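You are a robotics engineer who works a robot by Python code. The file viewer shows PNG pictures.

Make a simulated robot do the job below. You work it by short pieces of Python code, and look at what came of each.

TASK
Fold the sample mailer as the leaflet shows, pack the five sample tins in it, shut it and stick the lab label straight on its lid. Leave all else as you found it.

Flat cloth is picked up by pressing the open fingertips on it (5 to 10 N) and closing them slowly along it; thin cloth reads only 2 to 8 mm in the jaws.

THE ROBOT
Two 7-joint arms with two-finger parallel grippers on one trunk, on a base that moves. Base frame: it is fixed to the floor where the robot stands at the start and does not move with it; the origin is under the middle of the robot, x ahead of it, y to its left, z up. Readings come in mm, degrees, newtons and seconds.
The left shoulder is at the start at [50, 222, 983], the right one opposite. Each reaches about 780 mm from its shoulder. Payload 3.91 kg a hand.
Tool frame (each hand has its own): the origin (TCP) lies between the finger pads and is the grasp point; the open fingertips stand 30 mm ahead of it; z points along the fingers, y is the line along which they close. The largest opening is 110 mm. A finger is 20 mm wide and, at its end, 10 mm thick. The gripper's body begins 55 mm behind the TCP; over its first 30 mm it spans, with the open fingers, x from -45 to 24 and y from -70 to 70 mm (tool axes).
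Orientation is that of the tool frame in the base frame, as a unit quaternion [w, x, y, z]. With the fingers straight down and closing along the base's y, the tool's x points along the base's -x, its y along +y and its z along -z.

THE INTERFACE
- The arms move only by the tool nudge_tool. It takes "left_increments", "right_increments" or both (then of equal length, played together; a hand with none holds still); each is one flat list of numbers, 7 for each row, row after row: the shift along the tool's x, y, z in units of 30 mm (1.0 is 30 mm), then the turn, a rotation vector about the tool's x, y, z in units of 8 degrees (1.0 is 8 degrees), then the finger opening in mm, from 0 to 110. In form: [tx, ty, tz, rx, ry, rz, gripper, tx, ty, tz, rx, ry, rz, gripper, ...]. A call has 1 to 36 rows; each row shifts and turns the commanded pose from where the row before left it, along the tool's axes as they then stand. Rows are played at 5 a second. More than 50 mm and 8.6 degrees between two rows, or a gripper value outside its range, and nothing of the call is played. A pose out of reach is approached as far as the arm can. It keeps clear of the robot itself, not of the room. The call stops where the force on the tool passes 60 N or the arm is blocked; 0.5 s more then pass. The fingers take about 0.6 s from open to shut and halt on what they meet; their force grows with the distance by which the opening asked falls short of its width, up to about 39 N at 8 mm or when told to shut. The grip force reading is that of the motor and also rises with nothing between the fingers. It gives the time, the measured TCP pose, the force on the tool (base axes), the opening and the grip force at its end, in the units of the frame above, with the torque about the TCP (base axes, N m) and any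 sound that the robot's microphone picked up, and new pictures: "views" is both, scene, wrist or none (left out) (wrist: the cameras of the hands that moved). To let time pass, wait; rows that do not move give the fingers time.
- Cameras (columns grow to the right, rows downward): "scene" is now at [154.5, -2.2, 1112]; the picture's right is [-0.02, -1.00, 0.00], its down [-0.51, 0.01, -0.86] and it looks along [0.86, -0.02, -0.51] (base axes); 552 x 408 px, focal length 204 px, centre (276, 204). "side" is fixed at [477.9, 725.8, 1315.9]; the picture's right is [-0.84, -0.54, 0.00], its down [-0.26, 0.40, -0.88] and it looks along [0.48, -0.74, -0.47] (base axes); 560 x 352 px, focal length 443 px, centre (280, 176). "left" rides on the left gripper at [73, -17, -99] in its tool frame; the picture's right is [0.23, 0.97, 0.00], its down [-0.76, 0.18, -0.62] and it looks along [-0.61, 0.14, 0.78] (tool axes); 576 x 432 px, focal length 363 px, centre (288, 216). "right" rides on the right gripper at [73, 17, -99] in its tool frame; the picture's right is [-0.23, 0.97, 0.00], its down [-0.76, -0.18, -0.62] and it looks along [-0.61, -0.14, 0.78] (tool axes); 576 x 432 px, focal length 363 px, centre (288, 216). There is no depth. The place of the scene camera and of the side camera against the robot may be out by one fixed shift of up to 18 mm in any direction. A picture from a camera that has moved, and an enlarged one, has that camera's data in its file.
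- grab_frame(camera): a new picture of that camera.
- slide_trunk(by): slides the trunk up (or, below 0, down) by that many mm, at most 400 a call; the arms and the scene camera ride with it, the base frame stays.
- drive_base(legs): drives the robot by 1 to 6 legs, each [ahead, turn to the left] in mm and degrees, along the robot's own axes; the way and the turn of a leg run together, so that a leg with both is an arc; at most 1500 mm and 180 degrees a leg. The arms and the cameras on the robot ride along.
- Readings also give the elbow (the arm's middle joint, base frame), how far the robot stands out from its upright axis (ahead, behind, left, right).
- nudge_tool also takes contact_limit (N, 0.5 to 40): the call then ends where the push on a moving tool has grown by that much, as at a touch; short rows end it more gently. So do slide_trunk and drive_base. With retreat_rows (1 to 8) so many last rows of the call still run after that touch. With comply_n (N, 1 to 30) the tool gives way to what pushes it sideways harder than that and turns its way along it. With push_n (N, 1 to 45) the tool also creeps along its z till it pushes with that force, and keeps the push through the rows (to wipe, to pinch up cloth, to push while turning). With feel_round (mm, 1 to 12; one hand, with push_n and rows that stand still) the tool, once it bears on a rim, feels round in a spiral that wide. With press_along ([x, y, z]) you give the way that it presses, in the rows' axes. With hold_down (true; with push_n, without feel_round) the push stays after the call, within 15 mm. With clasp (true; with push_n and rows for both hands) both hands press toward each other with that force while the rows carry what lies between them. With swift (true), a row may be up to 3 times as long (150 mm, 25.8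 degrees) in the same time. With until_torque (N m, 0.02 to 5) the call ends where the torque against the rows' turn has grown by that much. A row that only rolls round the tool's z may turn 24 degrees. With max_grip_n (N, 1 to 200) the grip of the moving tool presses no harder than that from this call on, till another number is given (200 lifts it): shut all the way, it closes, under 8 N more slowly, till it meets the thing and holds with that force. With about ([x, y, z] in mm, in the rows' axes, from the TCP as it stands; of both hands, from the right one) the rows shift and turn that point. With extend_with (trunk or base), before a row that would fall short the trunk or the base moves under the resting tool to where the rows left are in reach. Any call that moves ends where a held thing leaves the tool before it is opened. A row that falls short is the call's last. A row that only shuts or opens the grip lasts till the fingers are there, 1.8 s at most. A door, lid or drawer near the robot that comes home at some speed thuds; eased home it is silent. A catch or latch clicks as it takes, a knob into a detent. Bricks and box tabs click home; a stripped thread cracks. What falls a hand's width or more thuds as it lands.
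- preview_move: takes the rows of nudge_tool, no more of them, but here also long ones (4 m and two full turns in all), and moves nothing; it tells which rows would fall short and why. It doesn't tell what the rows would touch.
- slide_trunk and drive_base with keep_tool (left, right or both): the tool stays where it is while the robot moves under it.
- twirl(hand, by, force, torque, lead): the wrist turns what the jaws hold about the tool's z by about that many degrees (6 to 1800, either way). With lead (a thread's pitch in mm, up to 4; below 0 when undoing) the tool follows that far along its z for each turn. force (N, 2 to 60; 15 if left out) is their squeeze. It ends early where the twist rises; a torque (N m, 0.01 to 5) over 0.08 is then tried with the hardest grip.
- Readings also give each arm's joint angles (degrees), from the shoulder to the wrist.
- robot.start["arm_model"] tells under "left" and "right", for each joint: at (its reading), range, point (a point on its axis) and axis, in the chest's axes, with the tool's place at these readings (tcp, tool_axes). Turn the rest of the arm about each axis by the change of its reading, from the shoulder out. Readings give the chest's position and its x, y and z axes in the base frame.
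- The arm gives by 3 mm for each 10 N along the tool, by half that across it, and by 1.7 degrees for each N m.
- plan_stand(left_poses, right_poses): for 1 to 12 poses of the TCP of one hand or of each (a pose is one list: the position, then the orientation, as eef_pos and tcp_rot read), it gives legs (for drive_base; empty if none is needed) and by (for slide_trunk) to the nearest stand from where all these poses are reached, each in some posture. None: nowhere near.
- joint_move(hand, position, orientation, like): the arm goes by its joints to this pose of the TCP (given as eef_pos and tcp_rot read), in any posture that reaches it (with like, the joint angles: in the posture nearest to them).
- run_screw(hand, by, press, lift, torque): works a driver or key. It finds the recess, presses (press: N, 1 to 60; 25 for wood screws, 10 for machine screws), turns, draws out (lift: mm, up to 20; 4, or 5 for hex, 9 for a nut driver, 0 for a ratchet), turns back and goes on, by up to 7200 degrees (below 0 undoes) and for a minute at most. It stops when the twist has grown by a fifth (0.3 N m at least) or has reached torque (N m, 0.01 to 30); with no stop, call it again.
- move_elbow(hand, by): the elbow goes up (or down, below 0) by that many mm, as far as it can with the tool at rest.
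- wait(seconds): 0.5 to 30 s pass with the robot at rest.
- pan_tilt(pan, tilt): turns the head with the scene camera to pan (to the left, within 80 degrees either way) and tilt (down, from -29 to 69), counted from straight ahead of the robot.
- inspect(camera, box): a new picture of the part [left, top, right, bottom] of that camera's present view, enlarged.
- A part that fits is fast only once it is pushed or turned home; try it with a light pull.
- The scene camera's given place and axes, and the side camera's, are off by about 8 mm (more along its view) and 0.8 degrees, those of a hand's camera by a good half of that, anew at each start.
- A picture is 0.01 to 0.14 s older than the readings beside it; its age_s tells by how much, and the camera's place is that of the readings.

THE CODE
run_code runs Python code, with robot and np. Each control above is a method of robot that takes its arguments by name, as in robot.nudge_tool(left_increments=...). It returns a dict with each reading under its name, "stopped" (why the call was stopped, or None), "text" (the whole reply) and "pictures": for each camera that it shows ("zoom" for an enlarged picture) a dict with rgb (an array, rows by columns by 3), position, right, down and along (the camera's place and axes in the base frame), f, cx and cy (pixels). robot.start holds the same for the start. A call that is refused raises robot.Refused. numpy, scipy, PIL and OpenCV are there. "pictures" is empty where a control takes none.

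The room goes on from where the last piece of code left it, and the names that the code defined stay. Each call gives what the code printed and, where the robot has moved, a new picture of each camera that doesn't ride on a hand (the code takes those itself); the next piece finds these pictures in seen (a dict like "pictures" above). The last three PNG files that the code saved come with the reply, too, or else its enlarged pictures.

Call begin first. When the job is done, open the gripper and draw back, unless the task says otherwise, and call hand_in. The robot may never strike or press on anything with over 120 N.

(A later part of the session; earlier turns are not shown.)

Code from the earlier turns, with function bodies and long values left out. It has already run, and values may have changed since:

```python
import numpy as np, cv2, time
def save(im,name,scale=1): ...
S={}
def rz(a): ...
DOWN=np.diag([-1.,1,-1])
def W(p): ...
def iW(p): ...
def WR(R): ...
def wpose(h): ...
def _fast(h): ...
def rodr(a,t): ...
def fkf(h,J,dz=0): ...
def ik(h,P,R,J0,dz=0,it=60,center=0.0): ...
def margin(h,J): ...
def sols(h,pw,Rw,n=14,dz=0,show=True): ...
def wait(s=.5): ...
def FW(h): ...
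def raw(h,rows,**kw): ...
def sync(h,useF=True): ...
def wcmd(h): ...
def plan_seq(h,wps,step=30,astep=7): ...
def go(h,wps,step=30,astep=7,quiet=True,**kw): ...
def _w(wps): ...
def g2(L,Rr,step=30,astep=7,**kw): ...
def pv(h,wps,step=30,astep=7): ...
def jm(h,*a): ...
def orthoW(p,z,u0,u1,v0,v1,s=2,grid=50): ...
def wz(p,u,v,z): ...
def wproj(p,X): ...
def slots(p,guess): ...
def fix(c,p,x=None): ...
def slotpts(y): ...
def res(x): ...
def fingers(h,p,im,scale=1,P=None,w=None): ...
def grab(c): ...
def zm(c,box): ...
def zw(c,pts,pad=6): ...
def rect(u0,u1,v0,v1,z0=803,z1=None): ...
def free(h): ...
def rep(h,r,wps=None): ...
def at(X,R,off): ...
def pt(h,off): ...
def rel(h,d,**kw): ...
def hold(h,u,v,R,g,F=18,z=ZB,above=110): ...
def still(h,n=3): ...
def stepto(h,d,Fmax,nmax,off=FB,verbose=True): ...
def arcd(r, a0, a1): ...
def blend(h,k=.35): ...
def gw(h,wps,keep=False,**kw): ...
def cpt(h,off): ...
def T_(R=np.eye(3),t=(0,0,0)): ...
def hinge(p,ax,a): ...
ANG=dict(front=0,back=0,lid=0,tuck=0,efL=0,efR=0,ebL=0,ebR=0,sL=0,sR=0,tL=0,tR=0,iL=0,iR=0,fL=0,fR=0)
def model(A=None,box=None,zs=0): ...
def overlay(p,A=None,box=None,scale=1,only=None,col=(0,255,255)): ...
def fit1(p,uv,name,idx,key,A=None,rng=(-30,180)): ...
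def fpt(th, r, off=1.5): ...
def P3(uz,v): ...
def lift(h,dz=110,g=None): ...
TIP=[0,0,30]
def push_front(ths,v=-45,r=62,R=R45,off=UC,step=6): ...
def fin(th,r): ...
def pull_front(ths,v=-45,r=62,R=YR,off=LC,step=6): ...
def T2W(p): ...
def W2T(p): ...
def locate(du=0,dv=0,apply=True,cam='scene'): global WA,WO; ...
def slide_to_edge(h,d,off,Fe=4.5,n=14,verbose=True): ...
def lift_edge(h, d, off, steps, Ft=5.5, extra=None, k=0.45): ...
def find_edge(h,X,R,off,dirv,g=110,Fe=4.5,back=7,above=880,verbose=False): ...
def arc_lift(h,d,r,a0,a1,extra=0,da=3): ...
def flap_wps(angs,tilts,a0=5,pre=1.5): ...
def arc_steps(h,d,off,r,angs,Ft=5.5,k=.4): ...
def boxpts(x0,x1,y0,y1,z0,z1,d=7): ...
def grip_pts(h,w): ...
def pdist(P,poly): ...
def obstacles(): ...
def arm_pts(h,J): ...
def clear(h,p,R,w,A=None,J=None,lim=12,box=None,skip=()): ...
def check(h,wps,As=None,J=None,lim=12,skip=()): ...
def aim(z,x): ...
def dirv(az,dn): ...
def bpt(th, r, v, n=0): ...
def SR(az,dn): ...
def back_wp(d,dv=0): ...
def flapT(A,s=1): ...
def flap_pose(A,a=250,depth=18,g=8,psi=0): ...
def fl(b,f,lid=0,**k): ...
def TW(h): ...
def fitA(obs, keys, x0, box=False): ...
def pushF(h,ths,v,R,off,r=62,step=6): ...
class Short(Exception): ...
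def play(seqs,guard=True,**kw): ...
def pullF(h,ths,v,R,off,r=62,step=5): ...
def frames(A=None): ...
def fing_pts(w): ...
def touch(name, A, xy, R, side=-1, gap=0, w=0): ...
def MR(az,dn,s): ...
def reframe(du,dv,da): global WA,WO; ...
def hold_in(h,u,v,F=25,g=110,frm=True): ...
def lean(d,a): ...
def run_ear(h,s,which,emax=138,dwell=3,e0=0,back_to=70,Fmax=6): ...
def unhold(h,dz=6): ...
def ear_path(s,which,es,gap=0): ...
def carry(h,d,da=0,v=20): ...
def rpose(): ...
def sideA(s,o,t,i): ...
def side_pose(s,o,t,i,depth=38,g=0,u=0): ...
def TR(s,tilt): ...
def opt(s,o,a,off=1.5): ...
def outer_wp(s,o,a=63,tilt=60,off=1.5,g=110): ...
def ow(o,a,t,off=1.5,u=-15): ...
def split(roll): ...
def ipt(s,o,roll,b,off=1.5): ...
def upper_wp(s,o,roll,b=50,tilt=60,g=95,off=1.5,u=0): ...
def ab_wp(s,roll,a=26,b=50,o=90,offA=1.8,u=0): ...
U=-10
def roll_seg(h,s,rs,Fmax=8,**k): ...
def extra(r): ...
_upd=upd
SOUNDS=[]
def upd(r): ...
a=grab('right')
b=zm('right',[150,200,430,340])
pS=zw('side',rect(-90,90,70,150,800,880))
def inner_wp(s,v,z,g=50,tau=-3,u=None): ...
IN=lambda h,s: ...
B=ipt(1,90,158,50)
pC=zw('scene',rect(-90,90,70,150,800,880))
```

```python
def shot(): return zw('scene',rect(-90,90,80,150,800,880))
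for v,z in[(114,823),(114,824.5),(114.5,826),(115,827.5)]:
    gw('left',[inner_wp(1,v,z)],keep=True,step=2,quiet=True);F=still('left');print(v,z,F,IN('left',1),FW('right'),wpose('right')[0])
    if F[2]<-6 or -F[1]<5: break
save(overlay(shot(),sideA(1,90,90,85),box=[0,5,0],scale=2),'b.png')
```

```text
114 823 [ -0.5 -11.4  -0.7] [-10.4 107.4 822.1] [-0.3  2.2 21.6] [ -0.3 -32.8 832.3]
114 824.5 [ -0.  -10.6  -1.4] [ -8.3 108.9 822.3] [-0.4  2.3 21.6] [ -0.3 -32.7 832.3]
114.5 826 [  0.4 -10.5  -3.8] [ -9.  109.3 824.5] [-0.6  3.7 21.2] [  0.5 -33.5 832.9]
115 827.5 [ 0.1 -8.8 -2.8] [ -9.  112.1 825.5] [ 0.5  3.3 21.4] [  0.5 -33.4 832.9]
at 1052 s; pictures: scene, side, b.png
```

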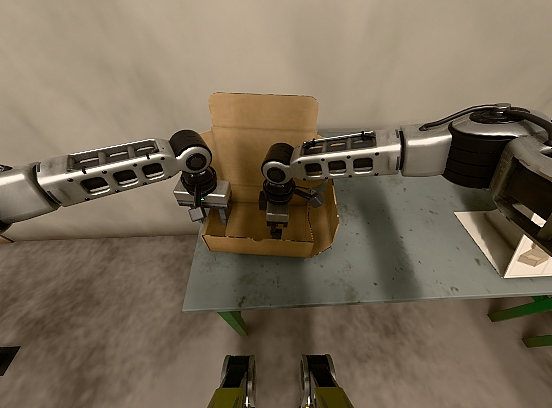

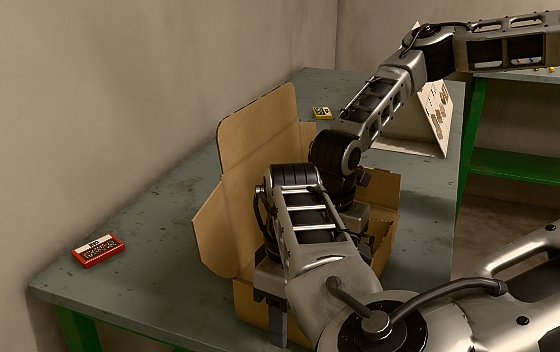

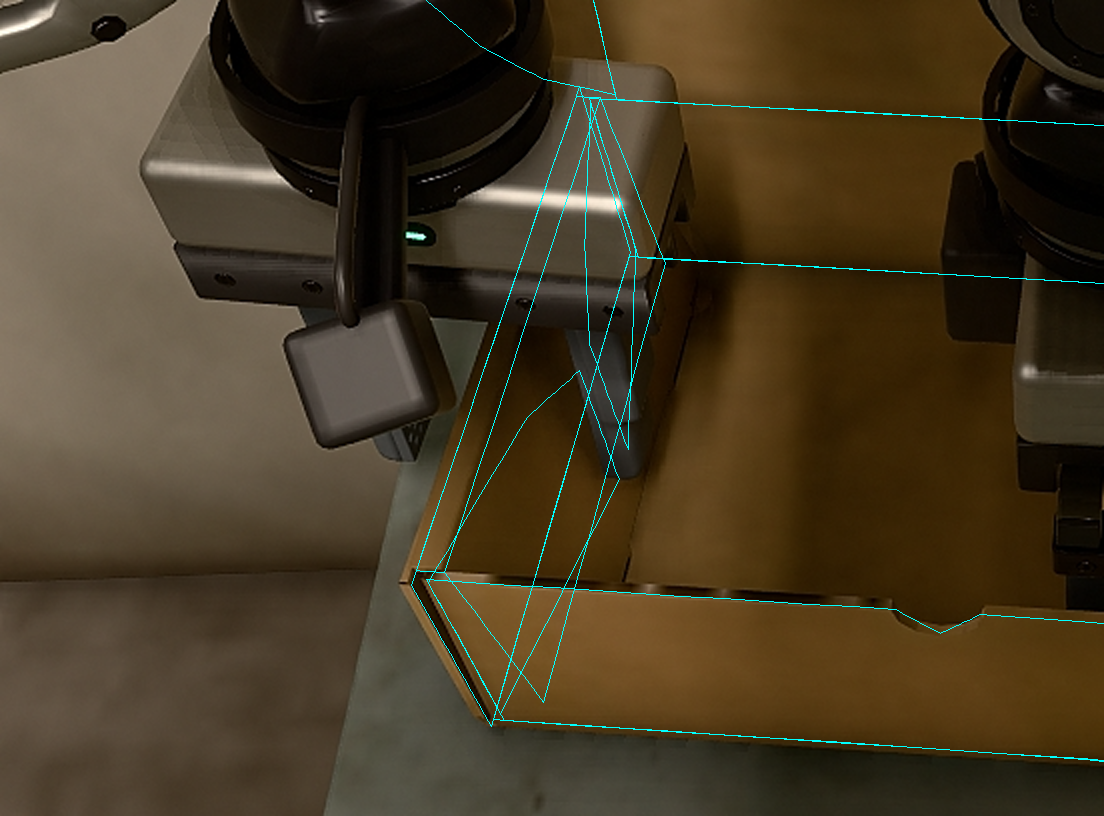

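```python
v,z=115,827.5;F=FW('left')
for i in range(9):
    v+=np.clip((13+F[1])*.5,0,2);z+=np.clip((4+F[2])*.35,-.5,1)
    gw('left',[inner_wp(1,v,z)],keep=True,step=2,quiet=True);F=still('left');print('%.1f %.1f'%(v,z),F,IN('left',1),FW('right'),wpose('right')[0])
    if SOUNDS or z>833: break
save(overlay(shot(),sideA(1,90,90,85),box=[0,5,0],scale=2),'b.png')
save(overlay(zw('side',rect(-90,90,70,150,800,880)),sideA(1,90,90,85),box=[0,5,0],scale=2),'c.png')
```

```text
117.0 827.9 [ 2.3 -9.1 -2.3] [ -8.3 110.9 827.4] [-0.1  3.6 20.6] [  0.5 -33.4 832.9]
118.9 828.5 [ -0.9 -11.2  -3.7] [ -8.2 111.1 827.4] [-0.7  4.  21.7] [  0.5 -33.4 832.9]
119.9 828.6 [ -0.7 -11.2  -1.9] [ -9.  114.1 826.8] [-0.3  3.3 21.7] [  0.5 -33.3 832.9]
120.8 829.4 [  0.6 -11.   -2.5] [ -9.  114.2 826.8] [-0.5  3.6 20.8] [  0.5 -33.2 832.9]
121.8 829.9 [  1.  -11.7  -2.2] [ -9.6 116.  827.9] [-2.4  5.4 20.9] [  0.3 -33.  832.9]
122.4 830.5 [ -0.3 -10.7  -3.6] [ -9.8 116.2 828. ] [-1.4  4.  21.6] [  0.3 -33.  832.9]
123.6 830.6 [ -0.  -12.2  -5.1] [ -9.5 117.4 830.2] [-2.2  4.4 21.5] [  0.  -31.6 833.7]
124.0 830.3 [ -0.1 -13.1  -3.1] [ -8.9 116.9 829.7] [-1.2  5.7 20.7] [  0.  -31.5 833.7]
124.0 830.6 [ -0.7 -10.3  -1.8] [ -9.  117.1 829.6] [-1.8  5.3 21.4] [  0.  -31.4 833.7]
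at 1063 s; pictures: scene, side, b.png, c.png
```

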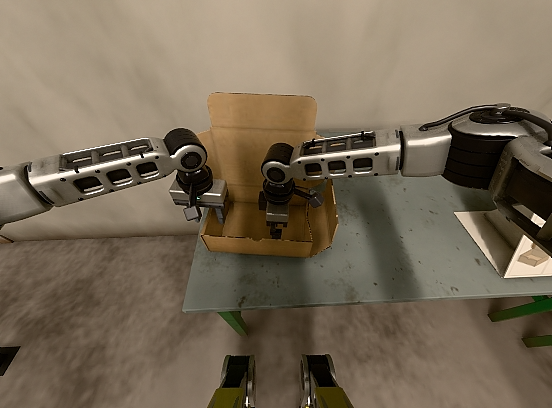

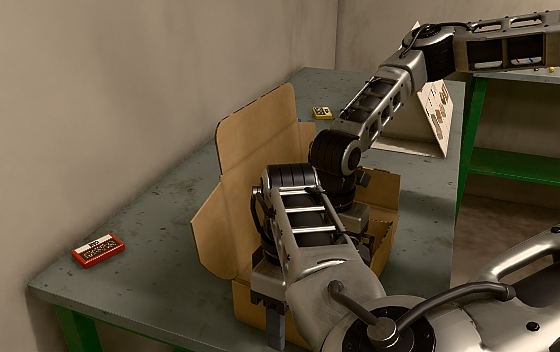

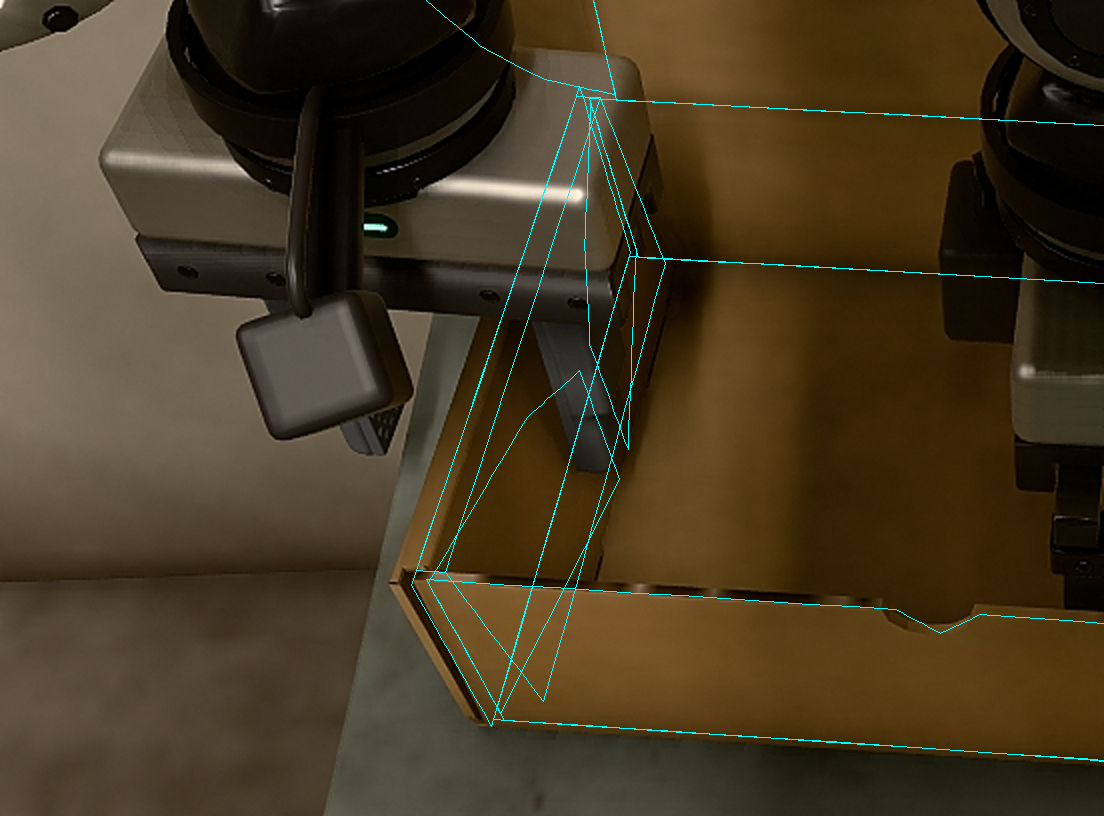

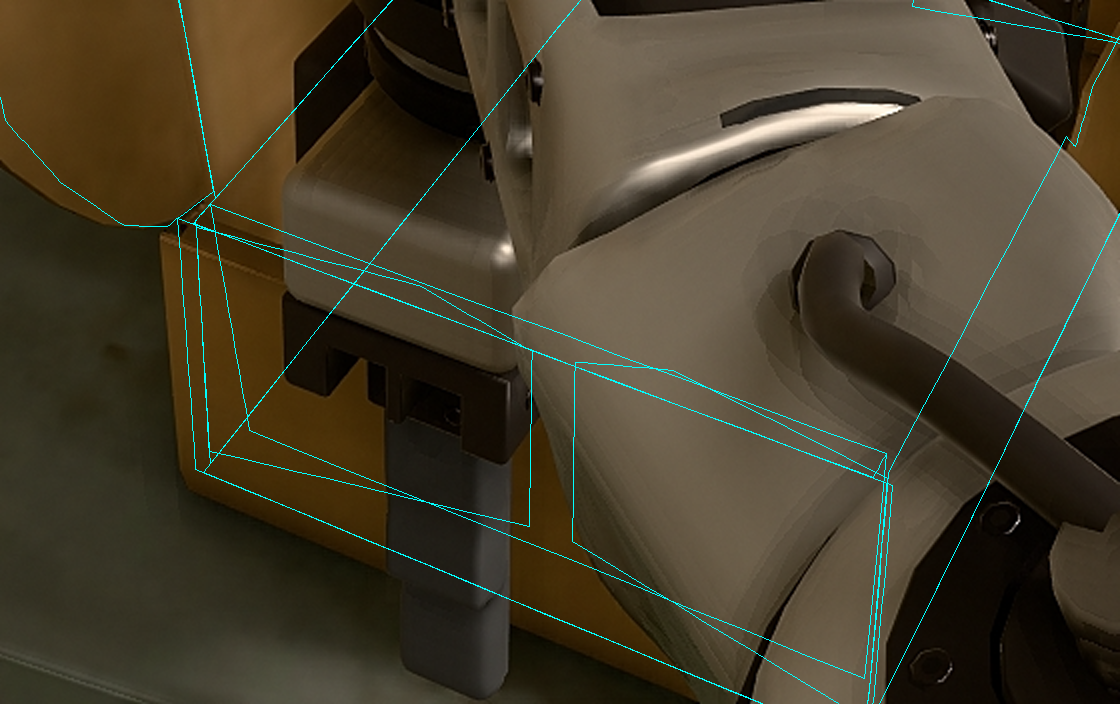

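```python
for i in range(8):
    v+=np.clip((16+F[1])*.5,0,2);z+=np.clip((3+F[2])*.3,-.5,.6)
    gw('left',[inner_wp(1,v,z)],keep=True,step=2,quiet=True);F=still('left');print('%.1f %.1f'%(v,z),F,IN('left',1),FW('right'),wpose('right')[0])
    if SOUNDS or z>836: break
save(overlay(shot(),sideA(1,90,90,90),box=[0,10,0],scale=2),'b.png')
```

```text
126.0 830.9 [  0.6 -11.7  -1.5] [ -9.9 119.1 829.7] [-1.2  5.9 21.1] [  0.  -31.3 833.7]
128.0 831.4 [ -0.4 -12.5  -1.7] [ -9.4 119.8 829.9] [-0.7  5.2 21.3] [  0.1 -31.3 833.7]
129.7 831.8 [ -0.5 -13.2  -3.8] [ -9.8 120.  830.9] [ 0.6  5.1 21.4] [  0.1 -31.2 833.7]
131.1 831.5 [  0.  -13.7  -2.1] [ -8.8 123.4 830.1] [ 0.3  5.8 22.3] [  0.1 -31.2 833.7]
132.2 831.8 [ -0.  -14.3  -2.5] [ -8.8 123.8 830.1] [-0.   4.6 22.8] [  0.1 -31.2 833.7]
133.1 832.0 [ -0.3 -14.   -1.3] [ -9.6 126.  830.5] [-0.7  6.7 22.5] [  0.  -31.3 833.7]
134.1 832.5 [  0.2 -13.1  -2.6] [-10.3 126.9 832.4] [-0.9  6.  21.8] [ -0.1 -31.2 833.7]
135.5 832.6 [  1.1 -14.8  -2.4] [ -9.3 128.8 831.8] [ 0.2  7.6 22.4] [ -0.2 -31.1 833.8]
at 1073 s; pictures: scene, side, b.png
```

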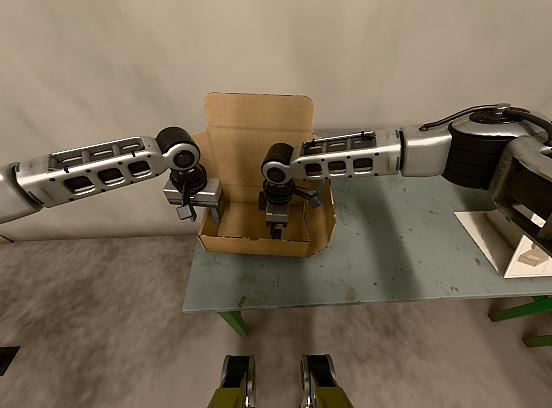

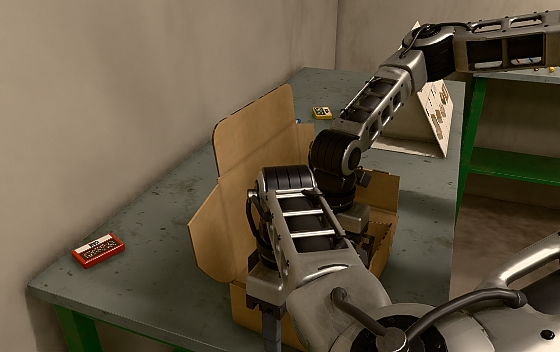

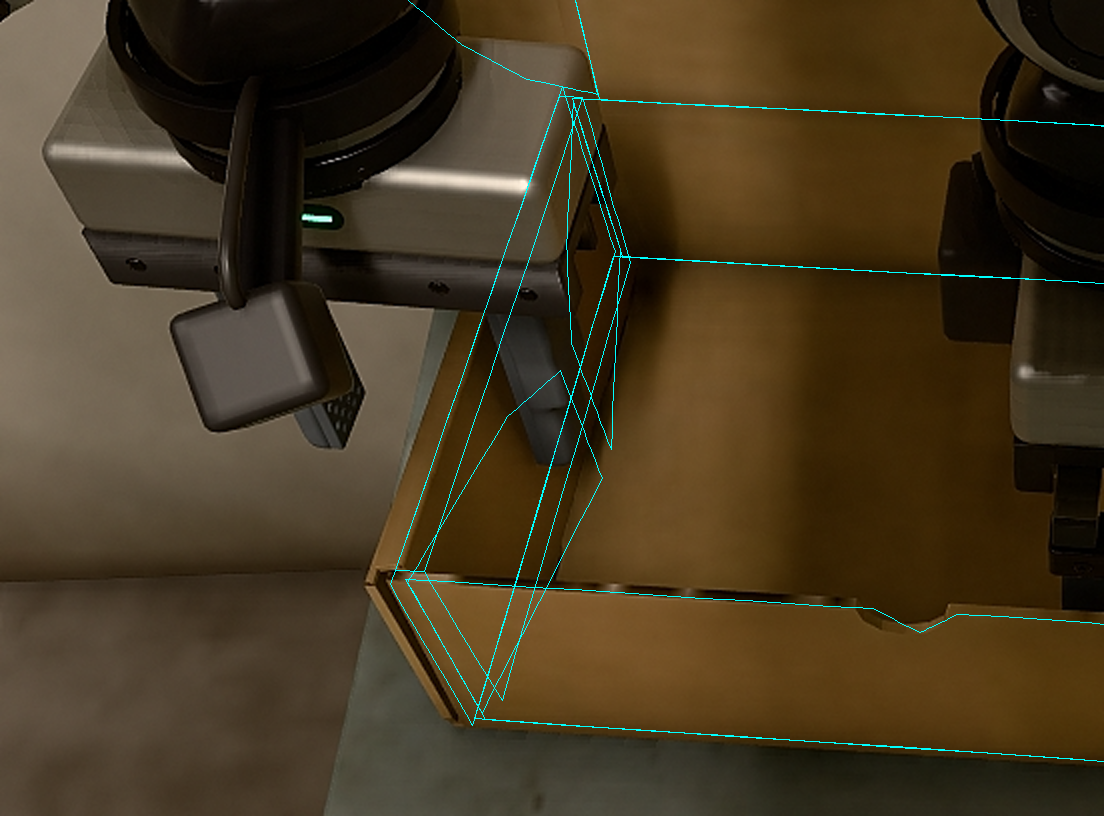

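```python
for dv,dz in[(0,-1.5),(0,-1.5),(-1,-1.5),(-2,-1),(-2,0),(-2,0)]:
    v+=dv;z+=dz
    r=gw('left',[inner_wp(1,v,z)],keep=True,step=2,quiet=True);e=extra(r);F=still('left');print('%.1f %.1f'%(v,z),F,IN('left',1),e)
save(overlay(shot(),sideA(1,90,90,90),box=[0,13,0],scale=2),'b.png')
```

```text
135.5 831.1 [ -1.3 -14.2   1.3] [ -9.3 128.9 831.8] []
135.5 829.6 [ -2.  -12.8   3.8] [ -9.4 128.9 831.8] []
134.5 828.1 [ -2.4 -10.6   7. ] [ -9.3 128.8 831.8] []
132.5 827.1 [-1.5 -8.9  7.5] [ -9.8 128.  831. ] []
130.5 827.1 [ 0.  -6.1  4.8] [ -8.1 127.5 829.5] []
128.5 827.1 [-1.  -4.9  3.1] [ -8.  127.5 829.1] []
at 1080 s; pictures: scene, side, b.png
```

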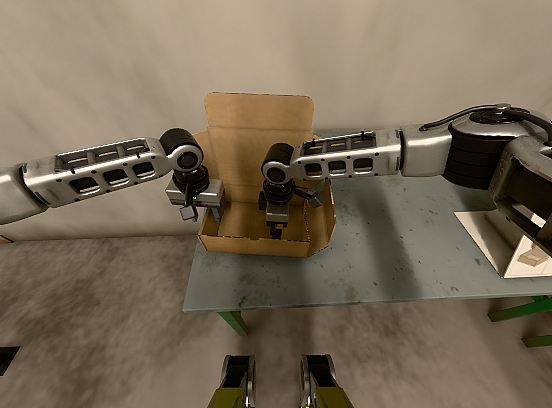

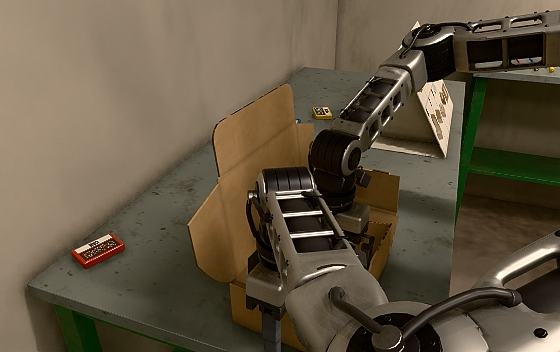

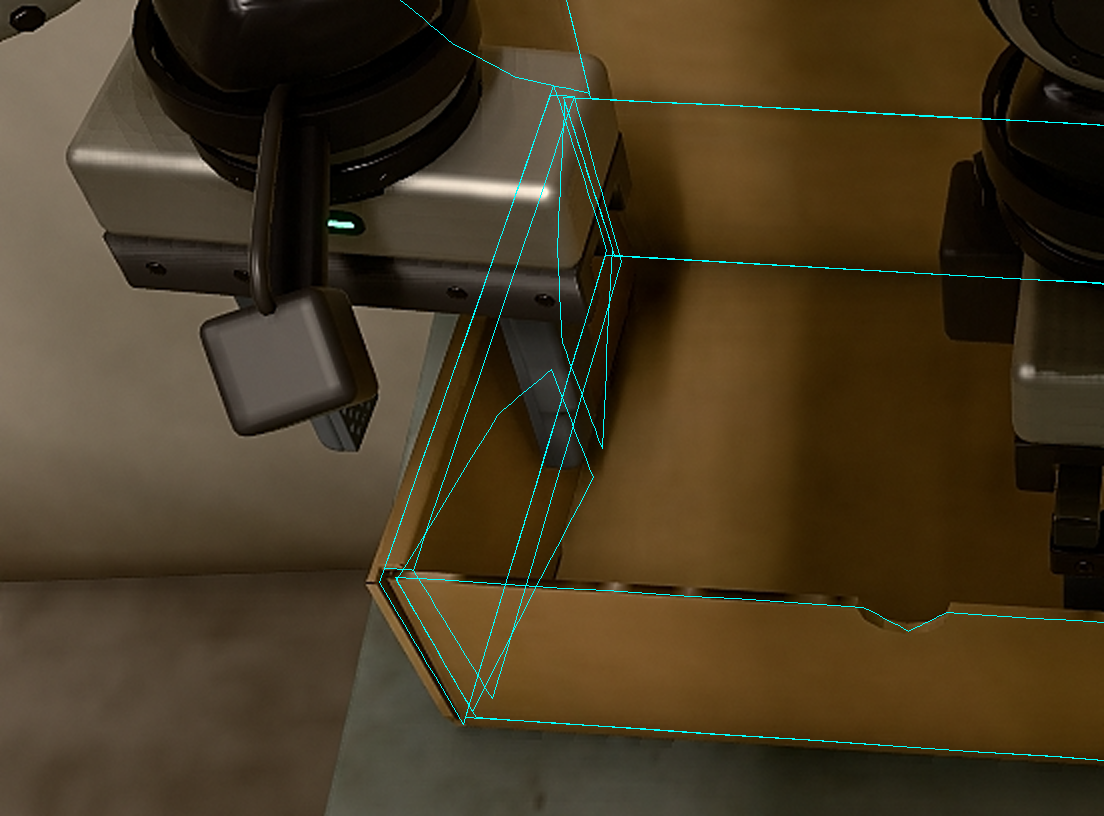

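```python
gw('left',[inner_wp(1,127.5,828,g=g,tau=t) for g,t in((46,-2.5),(41,-2),(36,-1.5),(31,-1),(26,-.5),(21,0),(17,0))],keep=True,step=3)
print(still('left'),IN('left',1))
for vv,g in[(128.5,13.5),(130,10.5),(131.5,7),(133,3.5)]:
    r=gw('left',[inner_wp(1,vv,828,g=g,tau=0)]*3,keep=True,step=2,quiet=True);e=extra(r);F=still('left');print(F,IN('left',1),S['left_width'],S['left_grip_force'],e)
save(overlay(shot(),sideA(1,90,90,90),box=[0,14,0],scale=2),'b.png')
```

```text
t=1082 left p=[ -8.3 137.4 858.1] F=[ 2.7 -2.5  0.2] w=17.9 J=[ 62  42 -80 100  69 -85  53] ERR [1.7 1.4 0.1]
[ 1.1 -2.5  1.1] [ -8.5 128.1 828.2]
[ 2.3 -1.9  1.5] [ -8.5 128.2 827.5] 14.7 4.3 []
[2.2 0.  1.1] [ -8.7 129.7 827.5] 12.8 12.1 []
[1.5 2.6 2.4] [ -8.7 133.2 828.1] 9.8 12.1 []
[1.9 3.5 3.8] [ -8.8 134.2 828. ] 8.6 22.7 []
at 1089 s; pictures: scene, side, b.png
```

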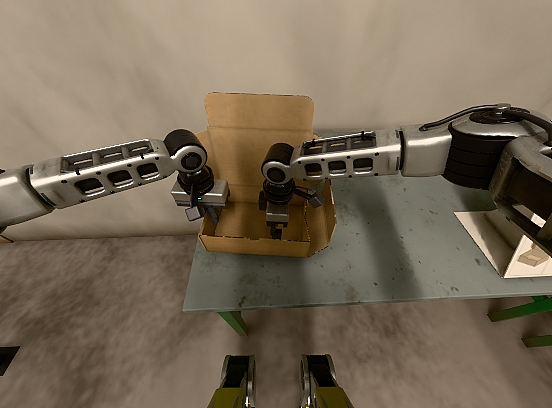

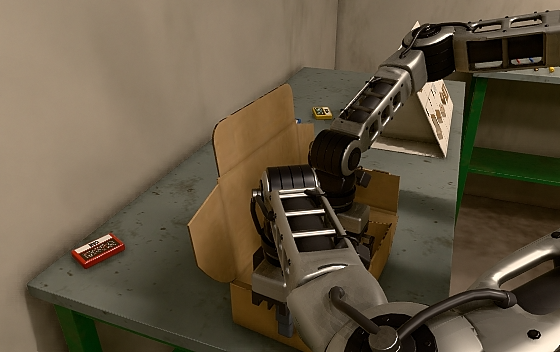

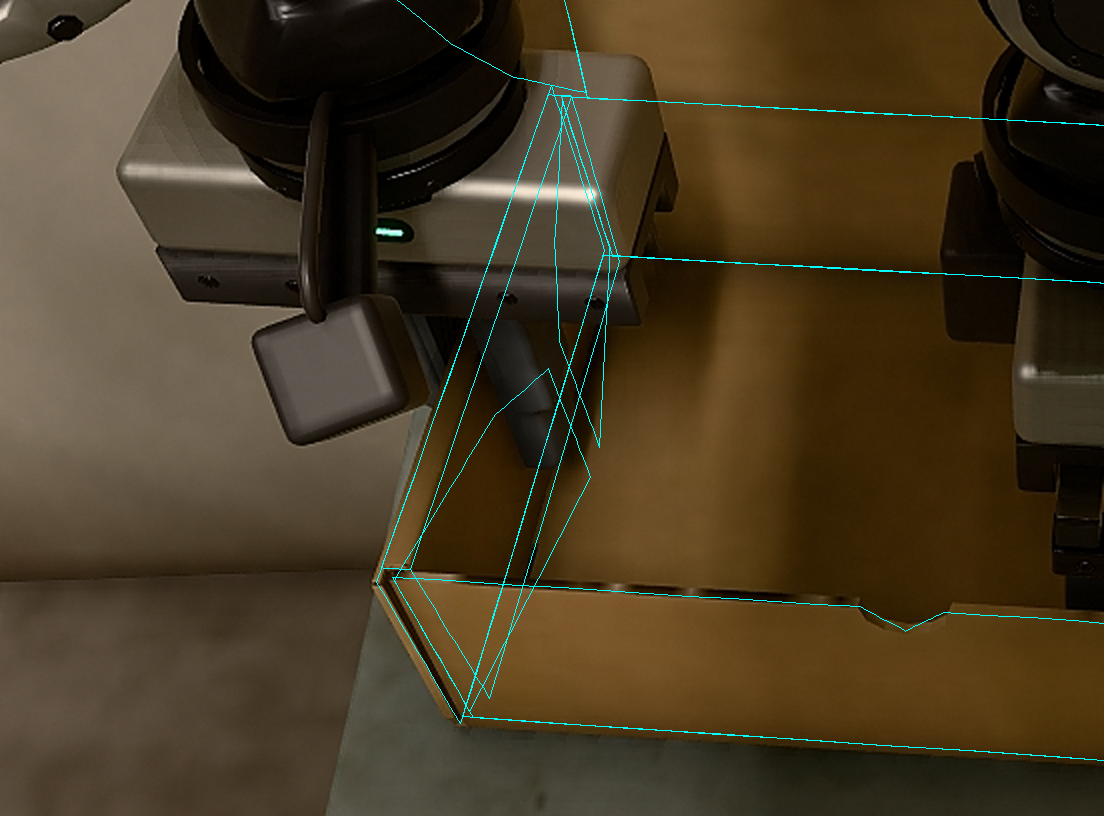

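```python
print([k for k in S.keys()])
p,R=wcmd('left');p=p+[0,2.5,-1.5]
r=gw('left',[(p,R,3.5)]+[(p,R,g) for g in(7,10,13,17,22,28,36,46)],keep=True);print(r['text'])
gw('left',[(p+[0,0,75],R,46),([-30,260,1000],rz(-60)@DOWN,46)],quiet=True);wait(1)
reframe(0,14,0)
save(overlay(shot(),sideA(1,90,90,90),scale=2,only=['floor']),'b.png')
```

```text
['stopped', 't', 'left_eef_pos', 'left_tcp_rot', 'left_ft_force', 'left_wrist_torque', 'left_width', 'left_grip_force', 'left_joint angles', 'left_elbow', 'right_eef_pos', 'right_tcp_rot', 'right_ft_force', 'right_wrist_torque', 'right_width', 'right_grip_force', 'right_joint angles', 'right_elbow', 'trunk travel left (down, up)', 'robot x, y, heading', 'stands out', 'chest position', 'chest axes', 'head pan, tilt', "right joints allow a turn about the tool's z of", "left joints allow a turn about the tool's z of", 'stopped in row 16 (right hand)', 'left_mean force', 'right_mean force', 'stopped in row 8 (right hand)', 'left_still pressing with', 'stopped in row 10 (right hand)', 'stopped in row 4 (right hand)', 'right_still pressing with', 'left hand out of reach, approached as far as the arm can']
t=1092 left p=[ -6.9 136.8 857.1] F=[-1.   0.5  0.3] w=46.0 J=[ 62  41 -80 100  68 -85  54] ERR [ 3.1 -0.5  0.6]
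t: 1092.0
left_eef_pos: [700.8, 350.2, 857.1]
left_tcp_rot: [-0.001, -0.04, 0.999, -0.001]
left_ft_force: [-1.0, 0.4, 0.3]
left_mean force: [-0.05, -0.01, 0.1]
left_wrist_torque: [0.0, -0.02, 0.0]
left_width: 46.0
left_grip_force: 0.0
left_joint angles: [62.2, 41.4, -79.8, 99.7, 68.3, -85.1, 53.6]
left_elbow: [498.4, 553.9, 1076.7]
right_eef_pos: [721.5, 181.5, 833.3]
right_tcp_rot: [-0.004, 0.734, -0.68, -0.004]
right_ft_force: [-1.2, 4.5, 23.1]
right_mean force: [-2.07, 3.98, 22.95]
right_still pressing with: 22
right_wrist_torque: [-0.02, 0.23, -0.03]
right_width: 109.5
right_grip_force: 0.0
right_joint angles: [78.6, 9.9, -106.4, 82.1, 81.0, -70.0, -10.7]
right_elbow: [671.9, -86.3, 1119.1]
left joints allow a turn about the tool's z of: [230.0, -120.0]
trunk travel left (down, up): [-427.0, 55.0]
robot x, y, heading: [300.4, 112.3, 8.1]
stands out: [496.0, 293.0, 471.0, 319.0]
chest position: [299.4, 116.0, 1185.0]
chest axes: [[0.9892, 0.1466, 0.0017], [-0.1466, 0.9892, -0.0004], [-0.0018, 0.0001, 1.0]]
head pan, tilt: [0.0, 52.0]
at 1096 s; pictures: scene, side, b.png
```

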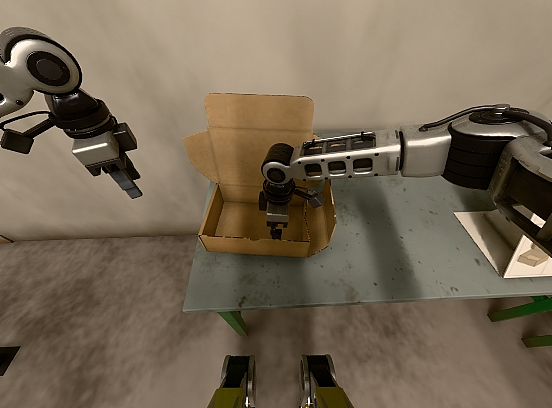

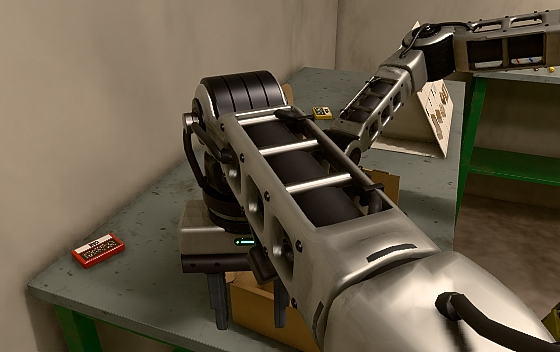

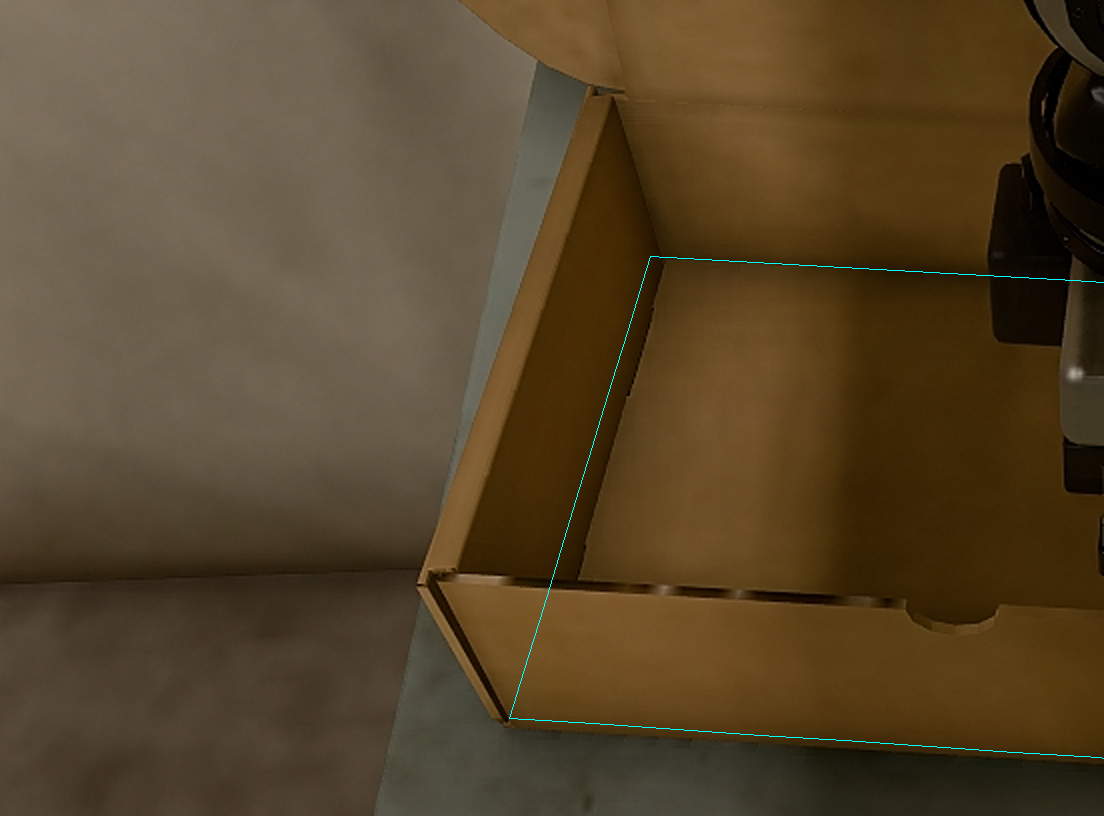

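```python
def bright(im,g=1.8): return np.clip((im/255.)**(1/g)*255,0,255).astype(np.uint8)
p=zw('scene',rect(-50,80,105,130,803,810),pad=3);save(bright(p['rgb']),'a.png',2)
print(p['f'])
gw('left',[([-60,150,990],DOWN,110),([-100,95,940],DOWN,110)])
p=grab('left');save(bright(p['rgb'],1.4),'b.png',2)
```

```text
1814.2
t=1099 left p=[-100.1   95.3  938.2] F=[ 0.4 -1.   0. ] w=109.7 J=[ 68  47 -78 126  75 -95  73]
at 1099 s; pictures: scene, side, a.png, b.png
```

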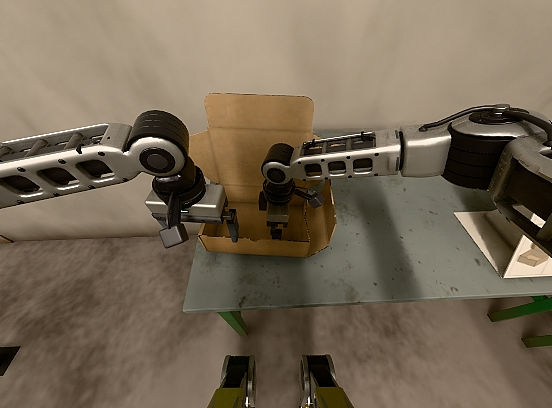

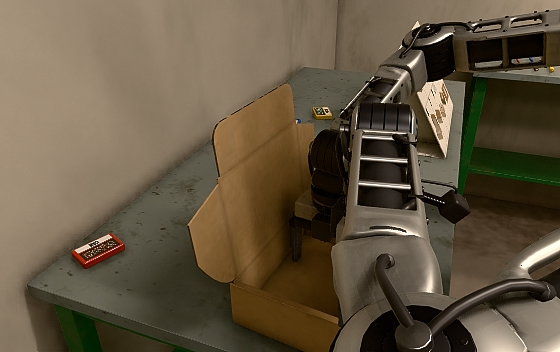

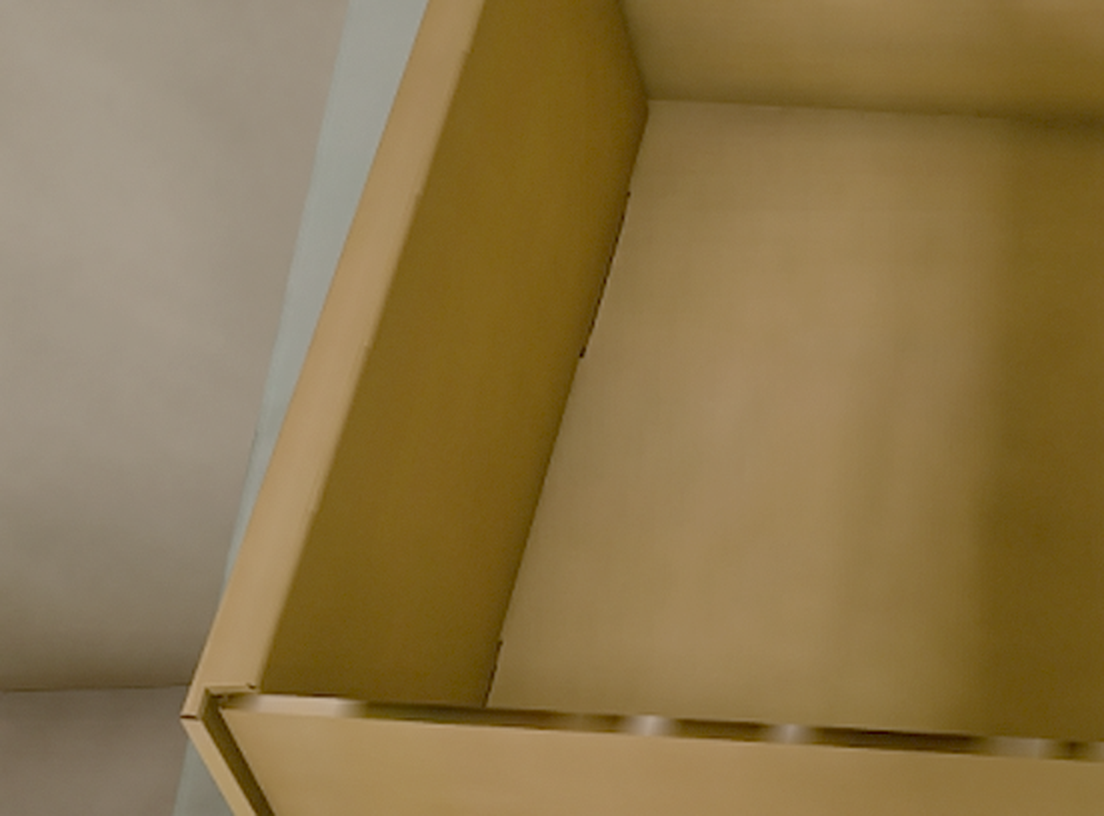

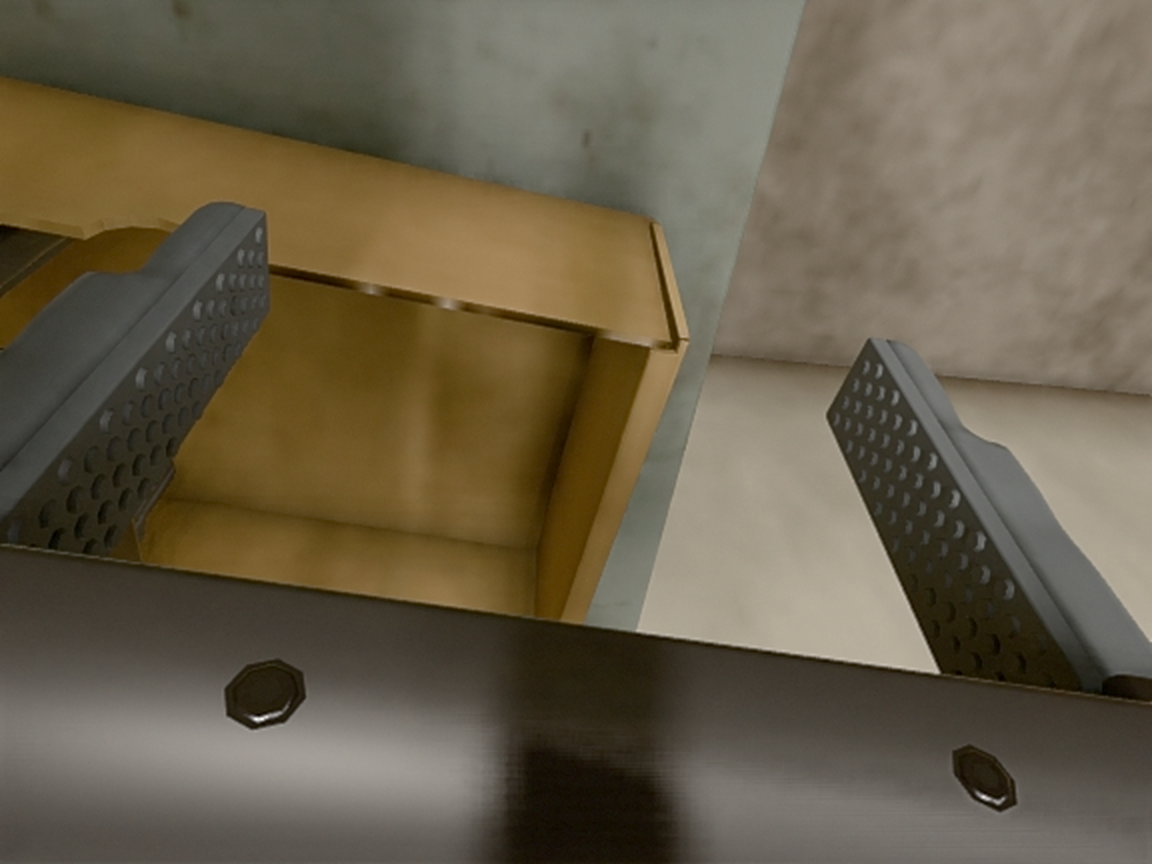

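```python
ANG.update(sL=90,tL=90,iL=90,efL=90,ebL=90)
def press_top(h,s,u=0,v=121,F=10):
    gw(h,[(at([u,s*v,905],DOWN,TIP),DOWN,0),(at([u,s*v,886],DOWN,TIP),DOWN,0)],quiet=True)
    for i in range(16):
        rel(h,[0,0,-1],quiet=True);f=still(h)
        if f[2]>1: print(pt(h,TIP),f)
        if f[2]>F: break
    rel(h,[0,0,35],quiet=True,step=10)
press_top('left',1)
gw('left',[([-40,220,990],DOWN,0)],quiet=True)
p=zw('scene',rect(-50,80,105,130,803,810),pad=3);save(bright(p['rgb']),'a.png',2)
```

```text
>> heard: click, click
[ -1.5 121.3 878.9] [0.5 0.2 2. ]
[ -1.6 121.4 878.8] [0.  0.3 2.7]
[ -1.5 121.4 878.7] [-0.3 -1.8  5.3]
[ -1.5 121.4 878.7] [-0.4 -1.6  4.5]
[ -1.5 121.4 878.6] [-1.3 -0.5  7.1]
[ -1.5 121.4 878.5] [-0.9 -1.1  9.5]
[ -1.5 121.4 878.5] [ 0.6 -0.8 10.7]
at 1119 s; pictures: scene, side, a.png
```

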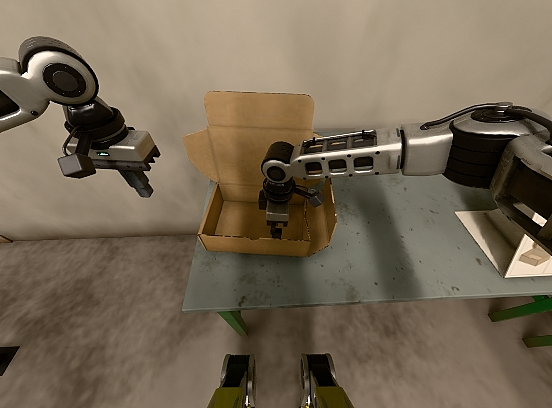

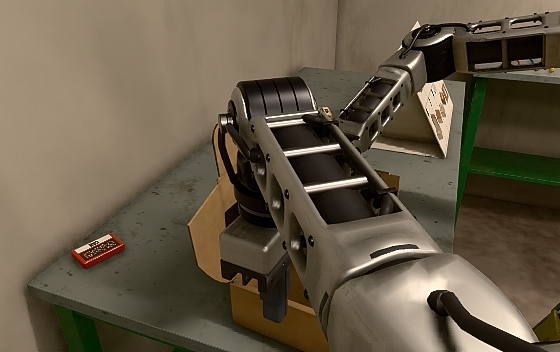

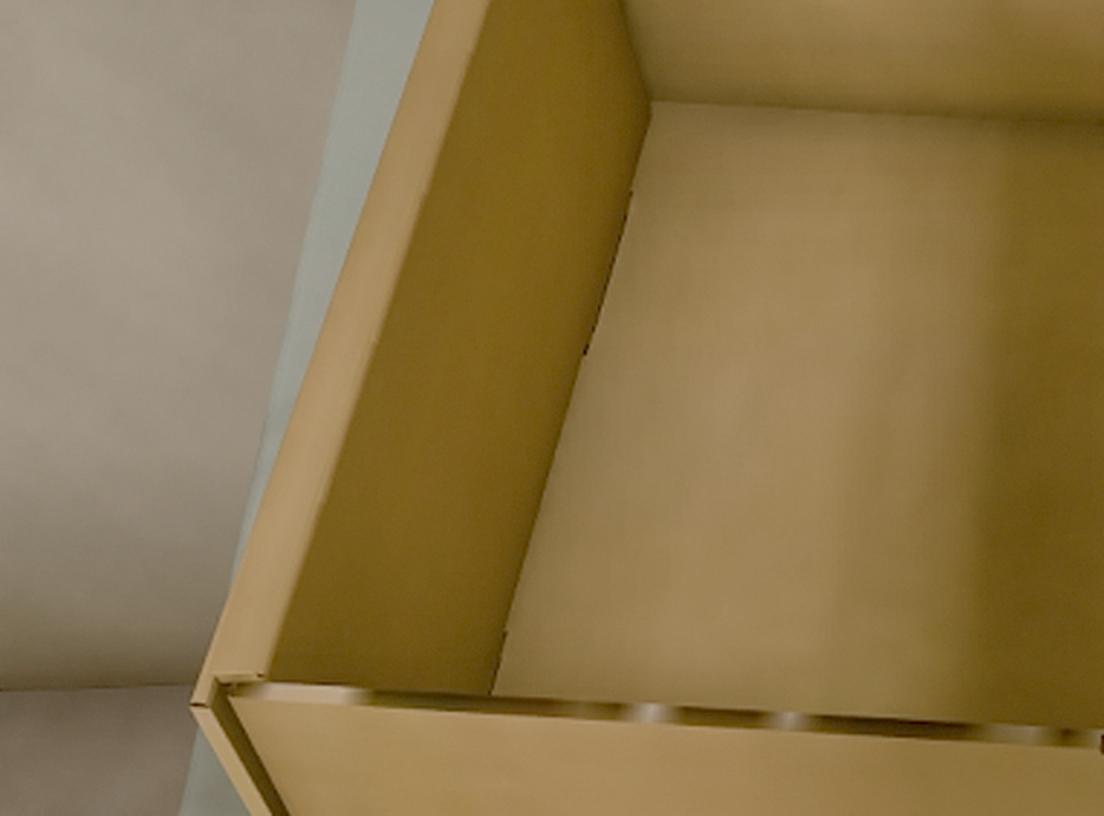

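```python
unhold('right');p,R=wcmd('right');gw('right',[([p[0],p[1],1030],R,110),([-10,-130,1060],rz(45)@DOWN,110),([-10,-290,1000],TR(-1,40),95)],quiet=True)
pC=zw('scene',rect(-100,100,-220,140,800,960));save(overlay(pC,scale=2),'b.png')
save(orthoW(pC,877,-120,120,-160,160,s=3.4,grid=20),'a.png')
```

```text
at 1124 s; pictures: scene, side, b.png, a.png
```

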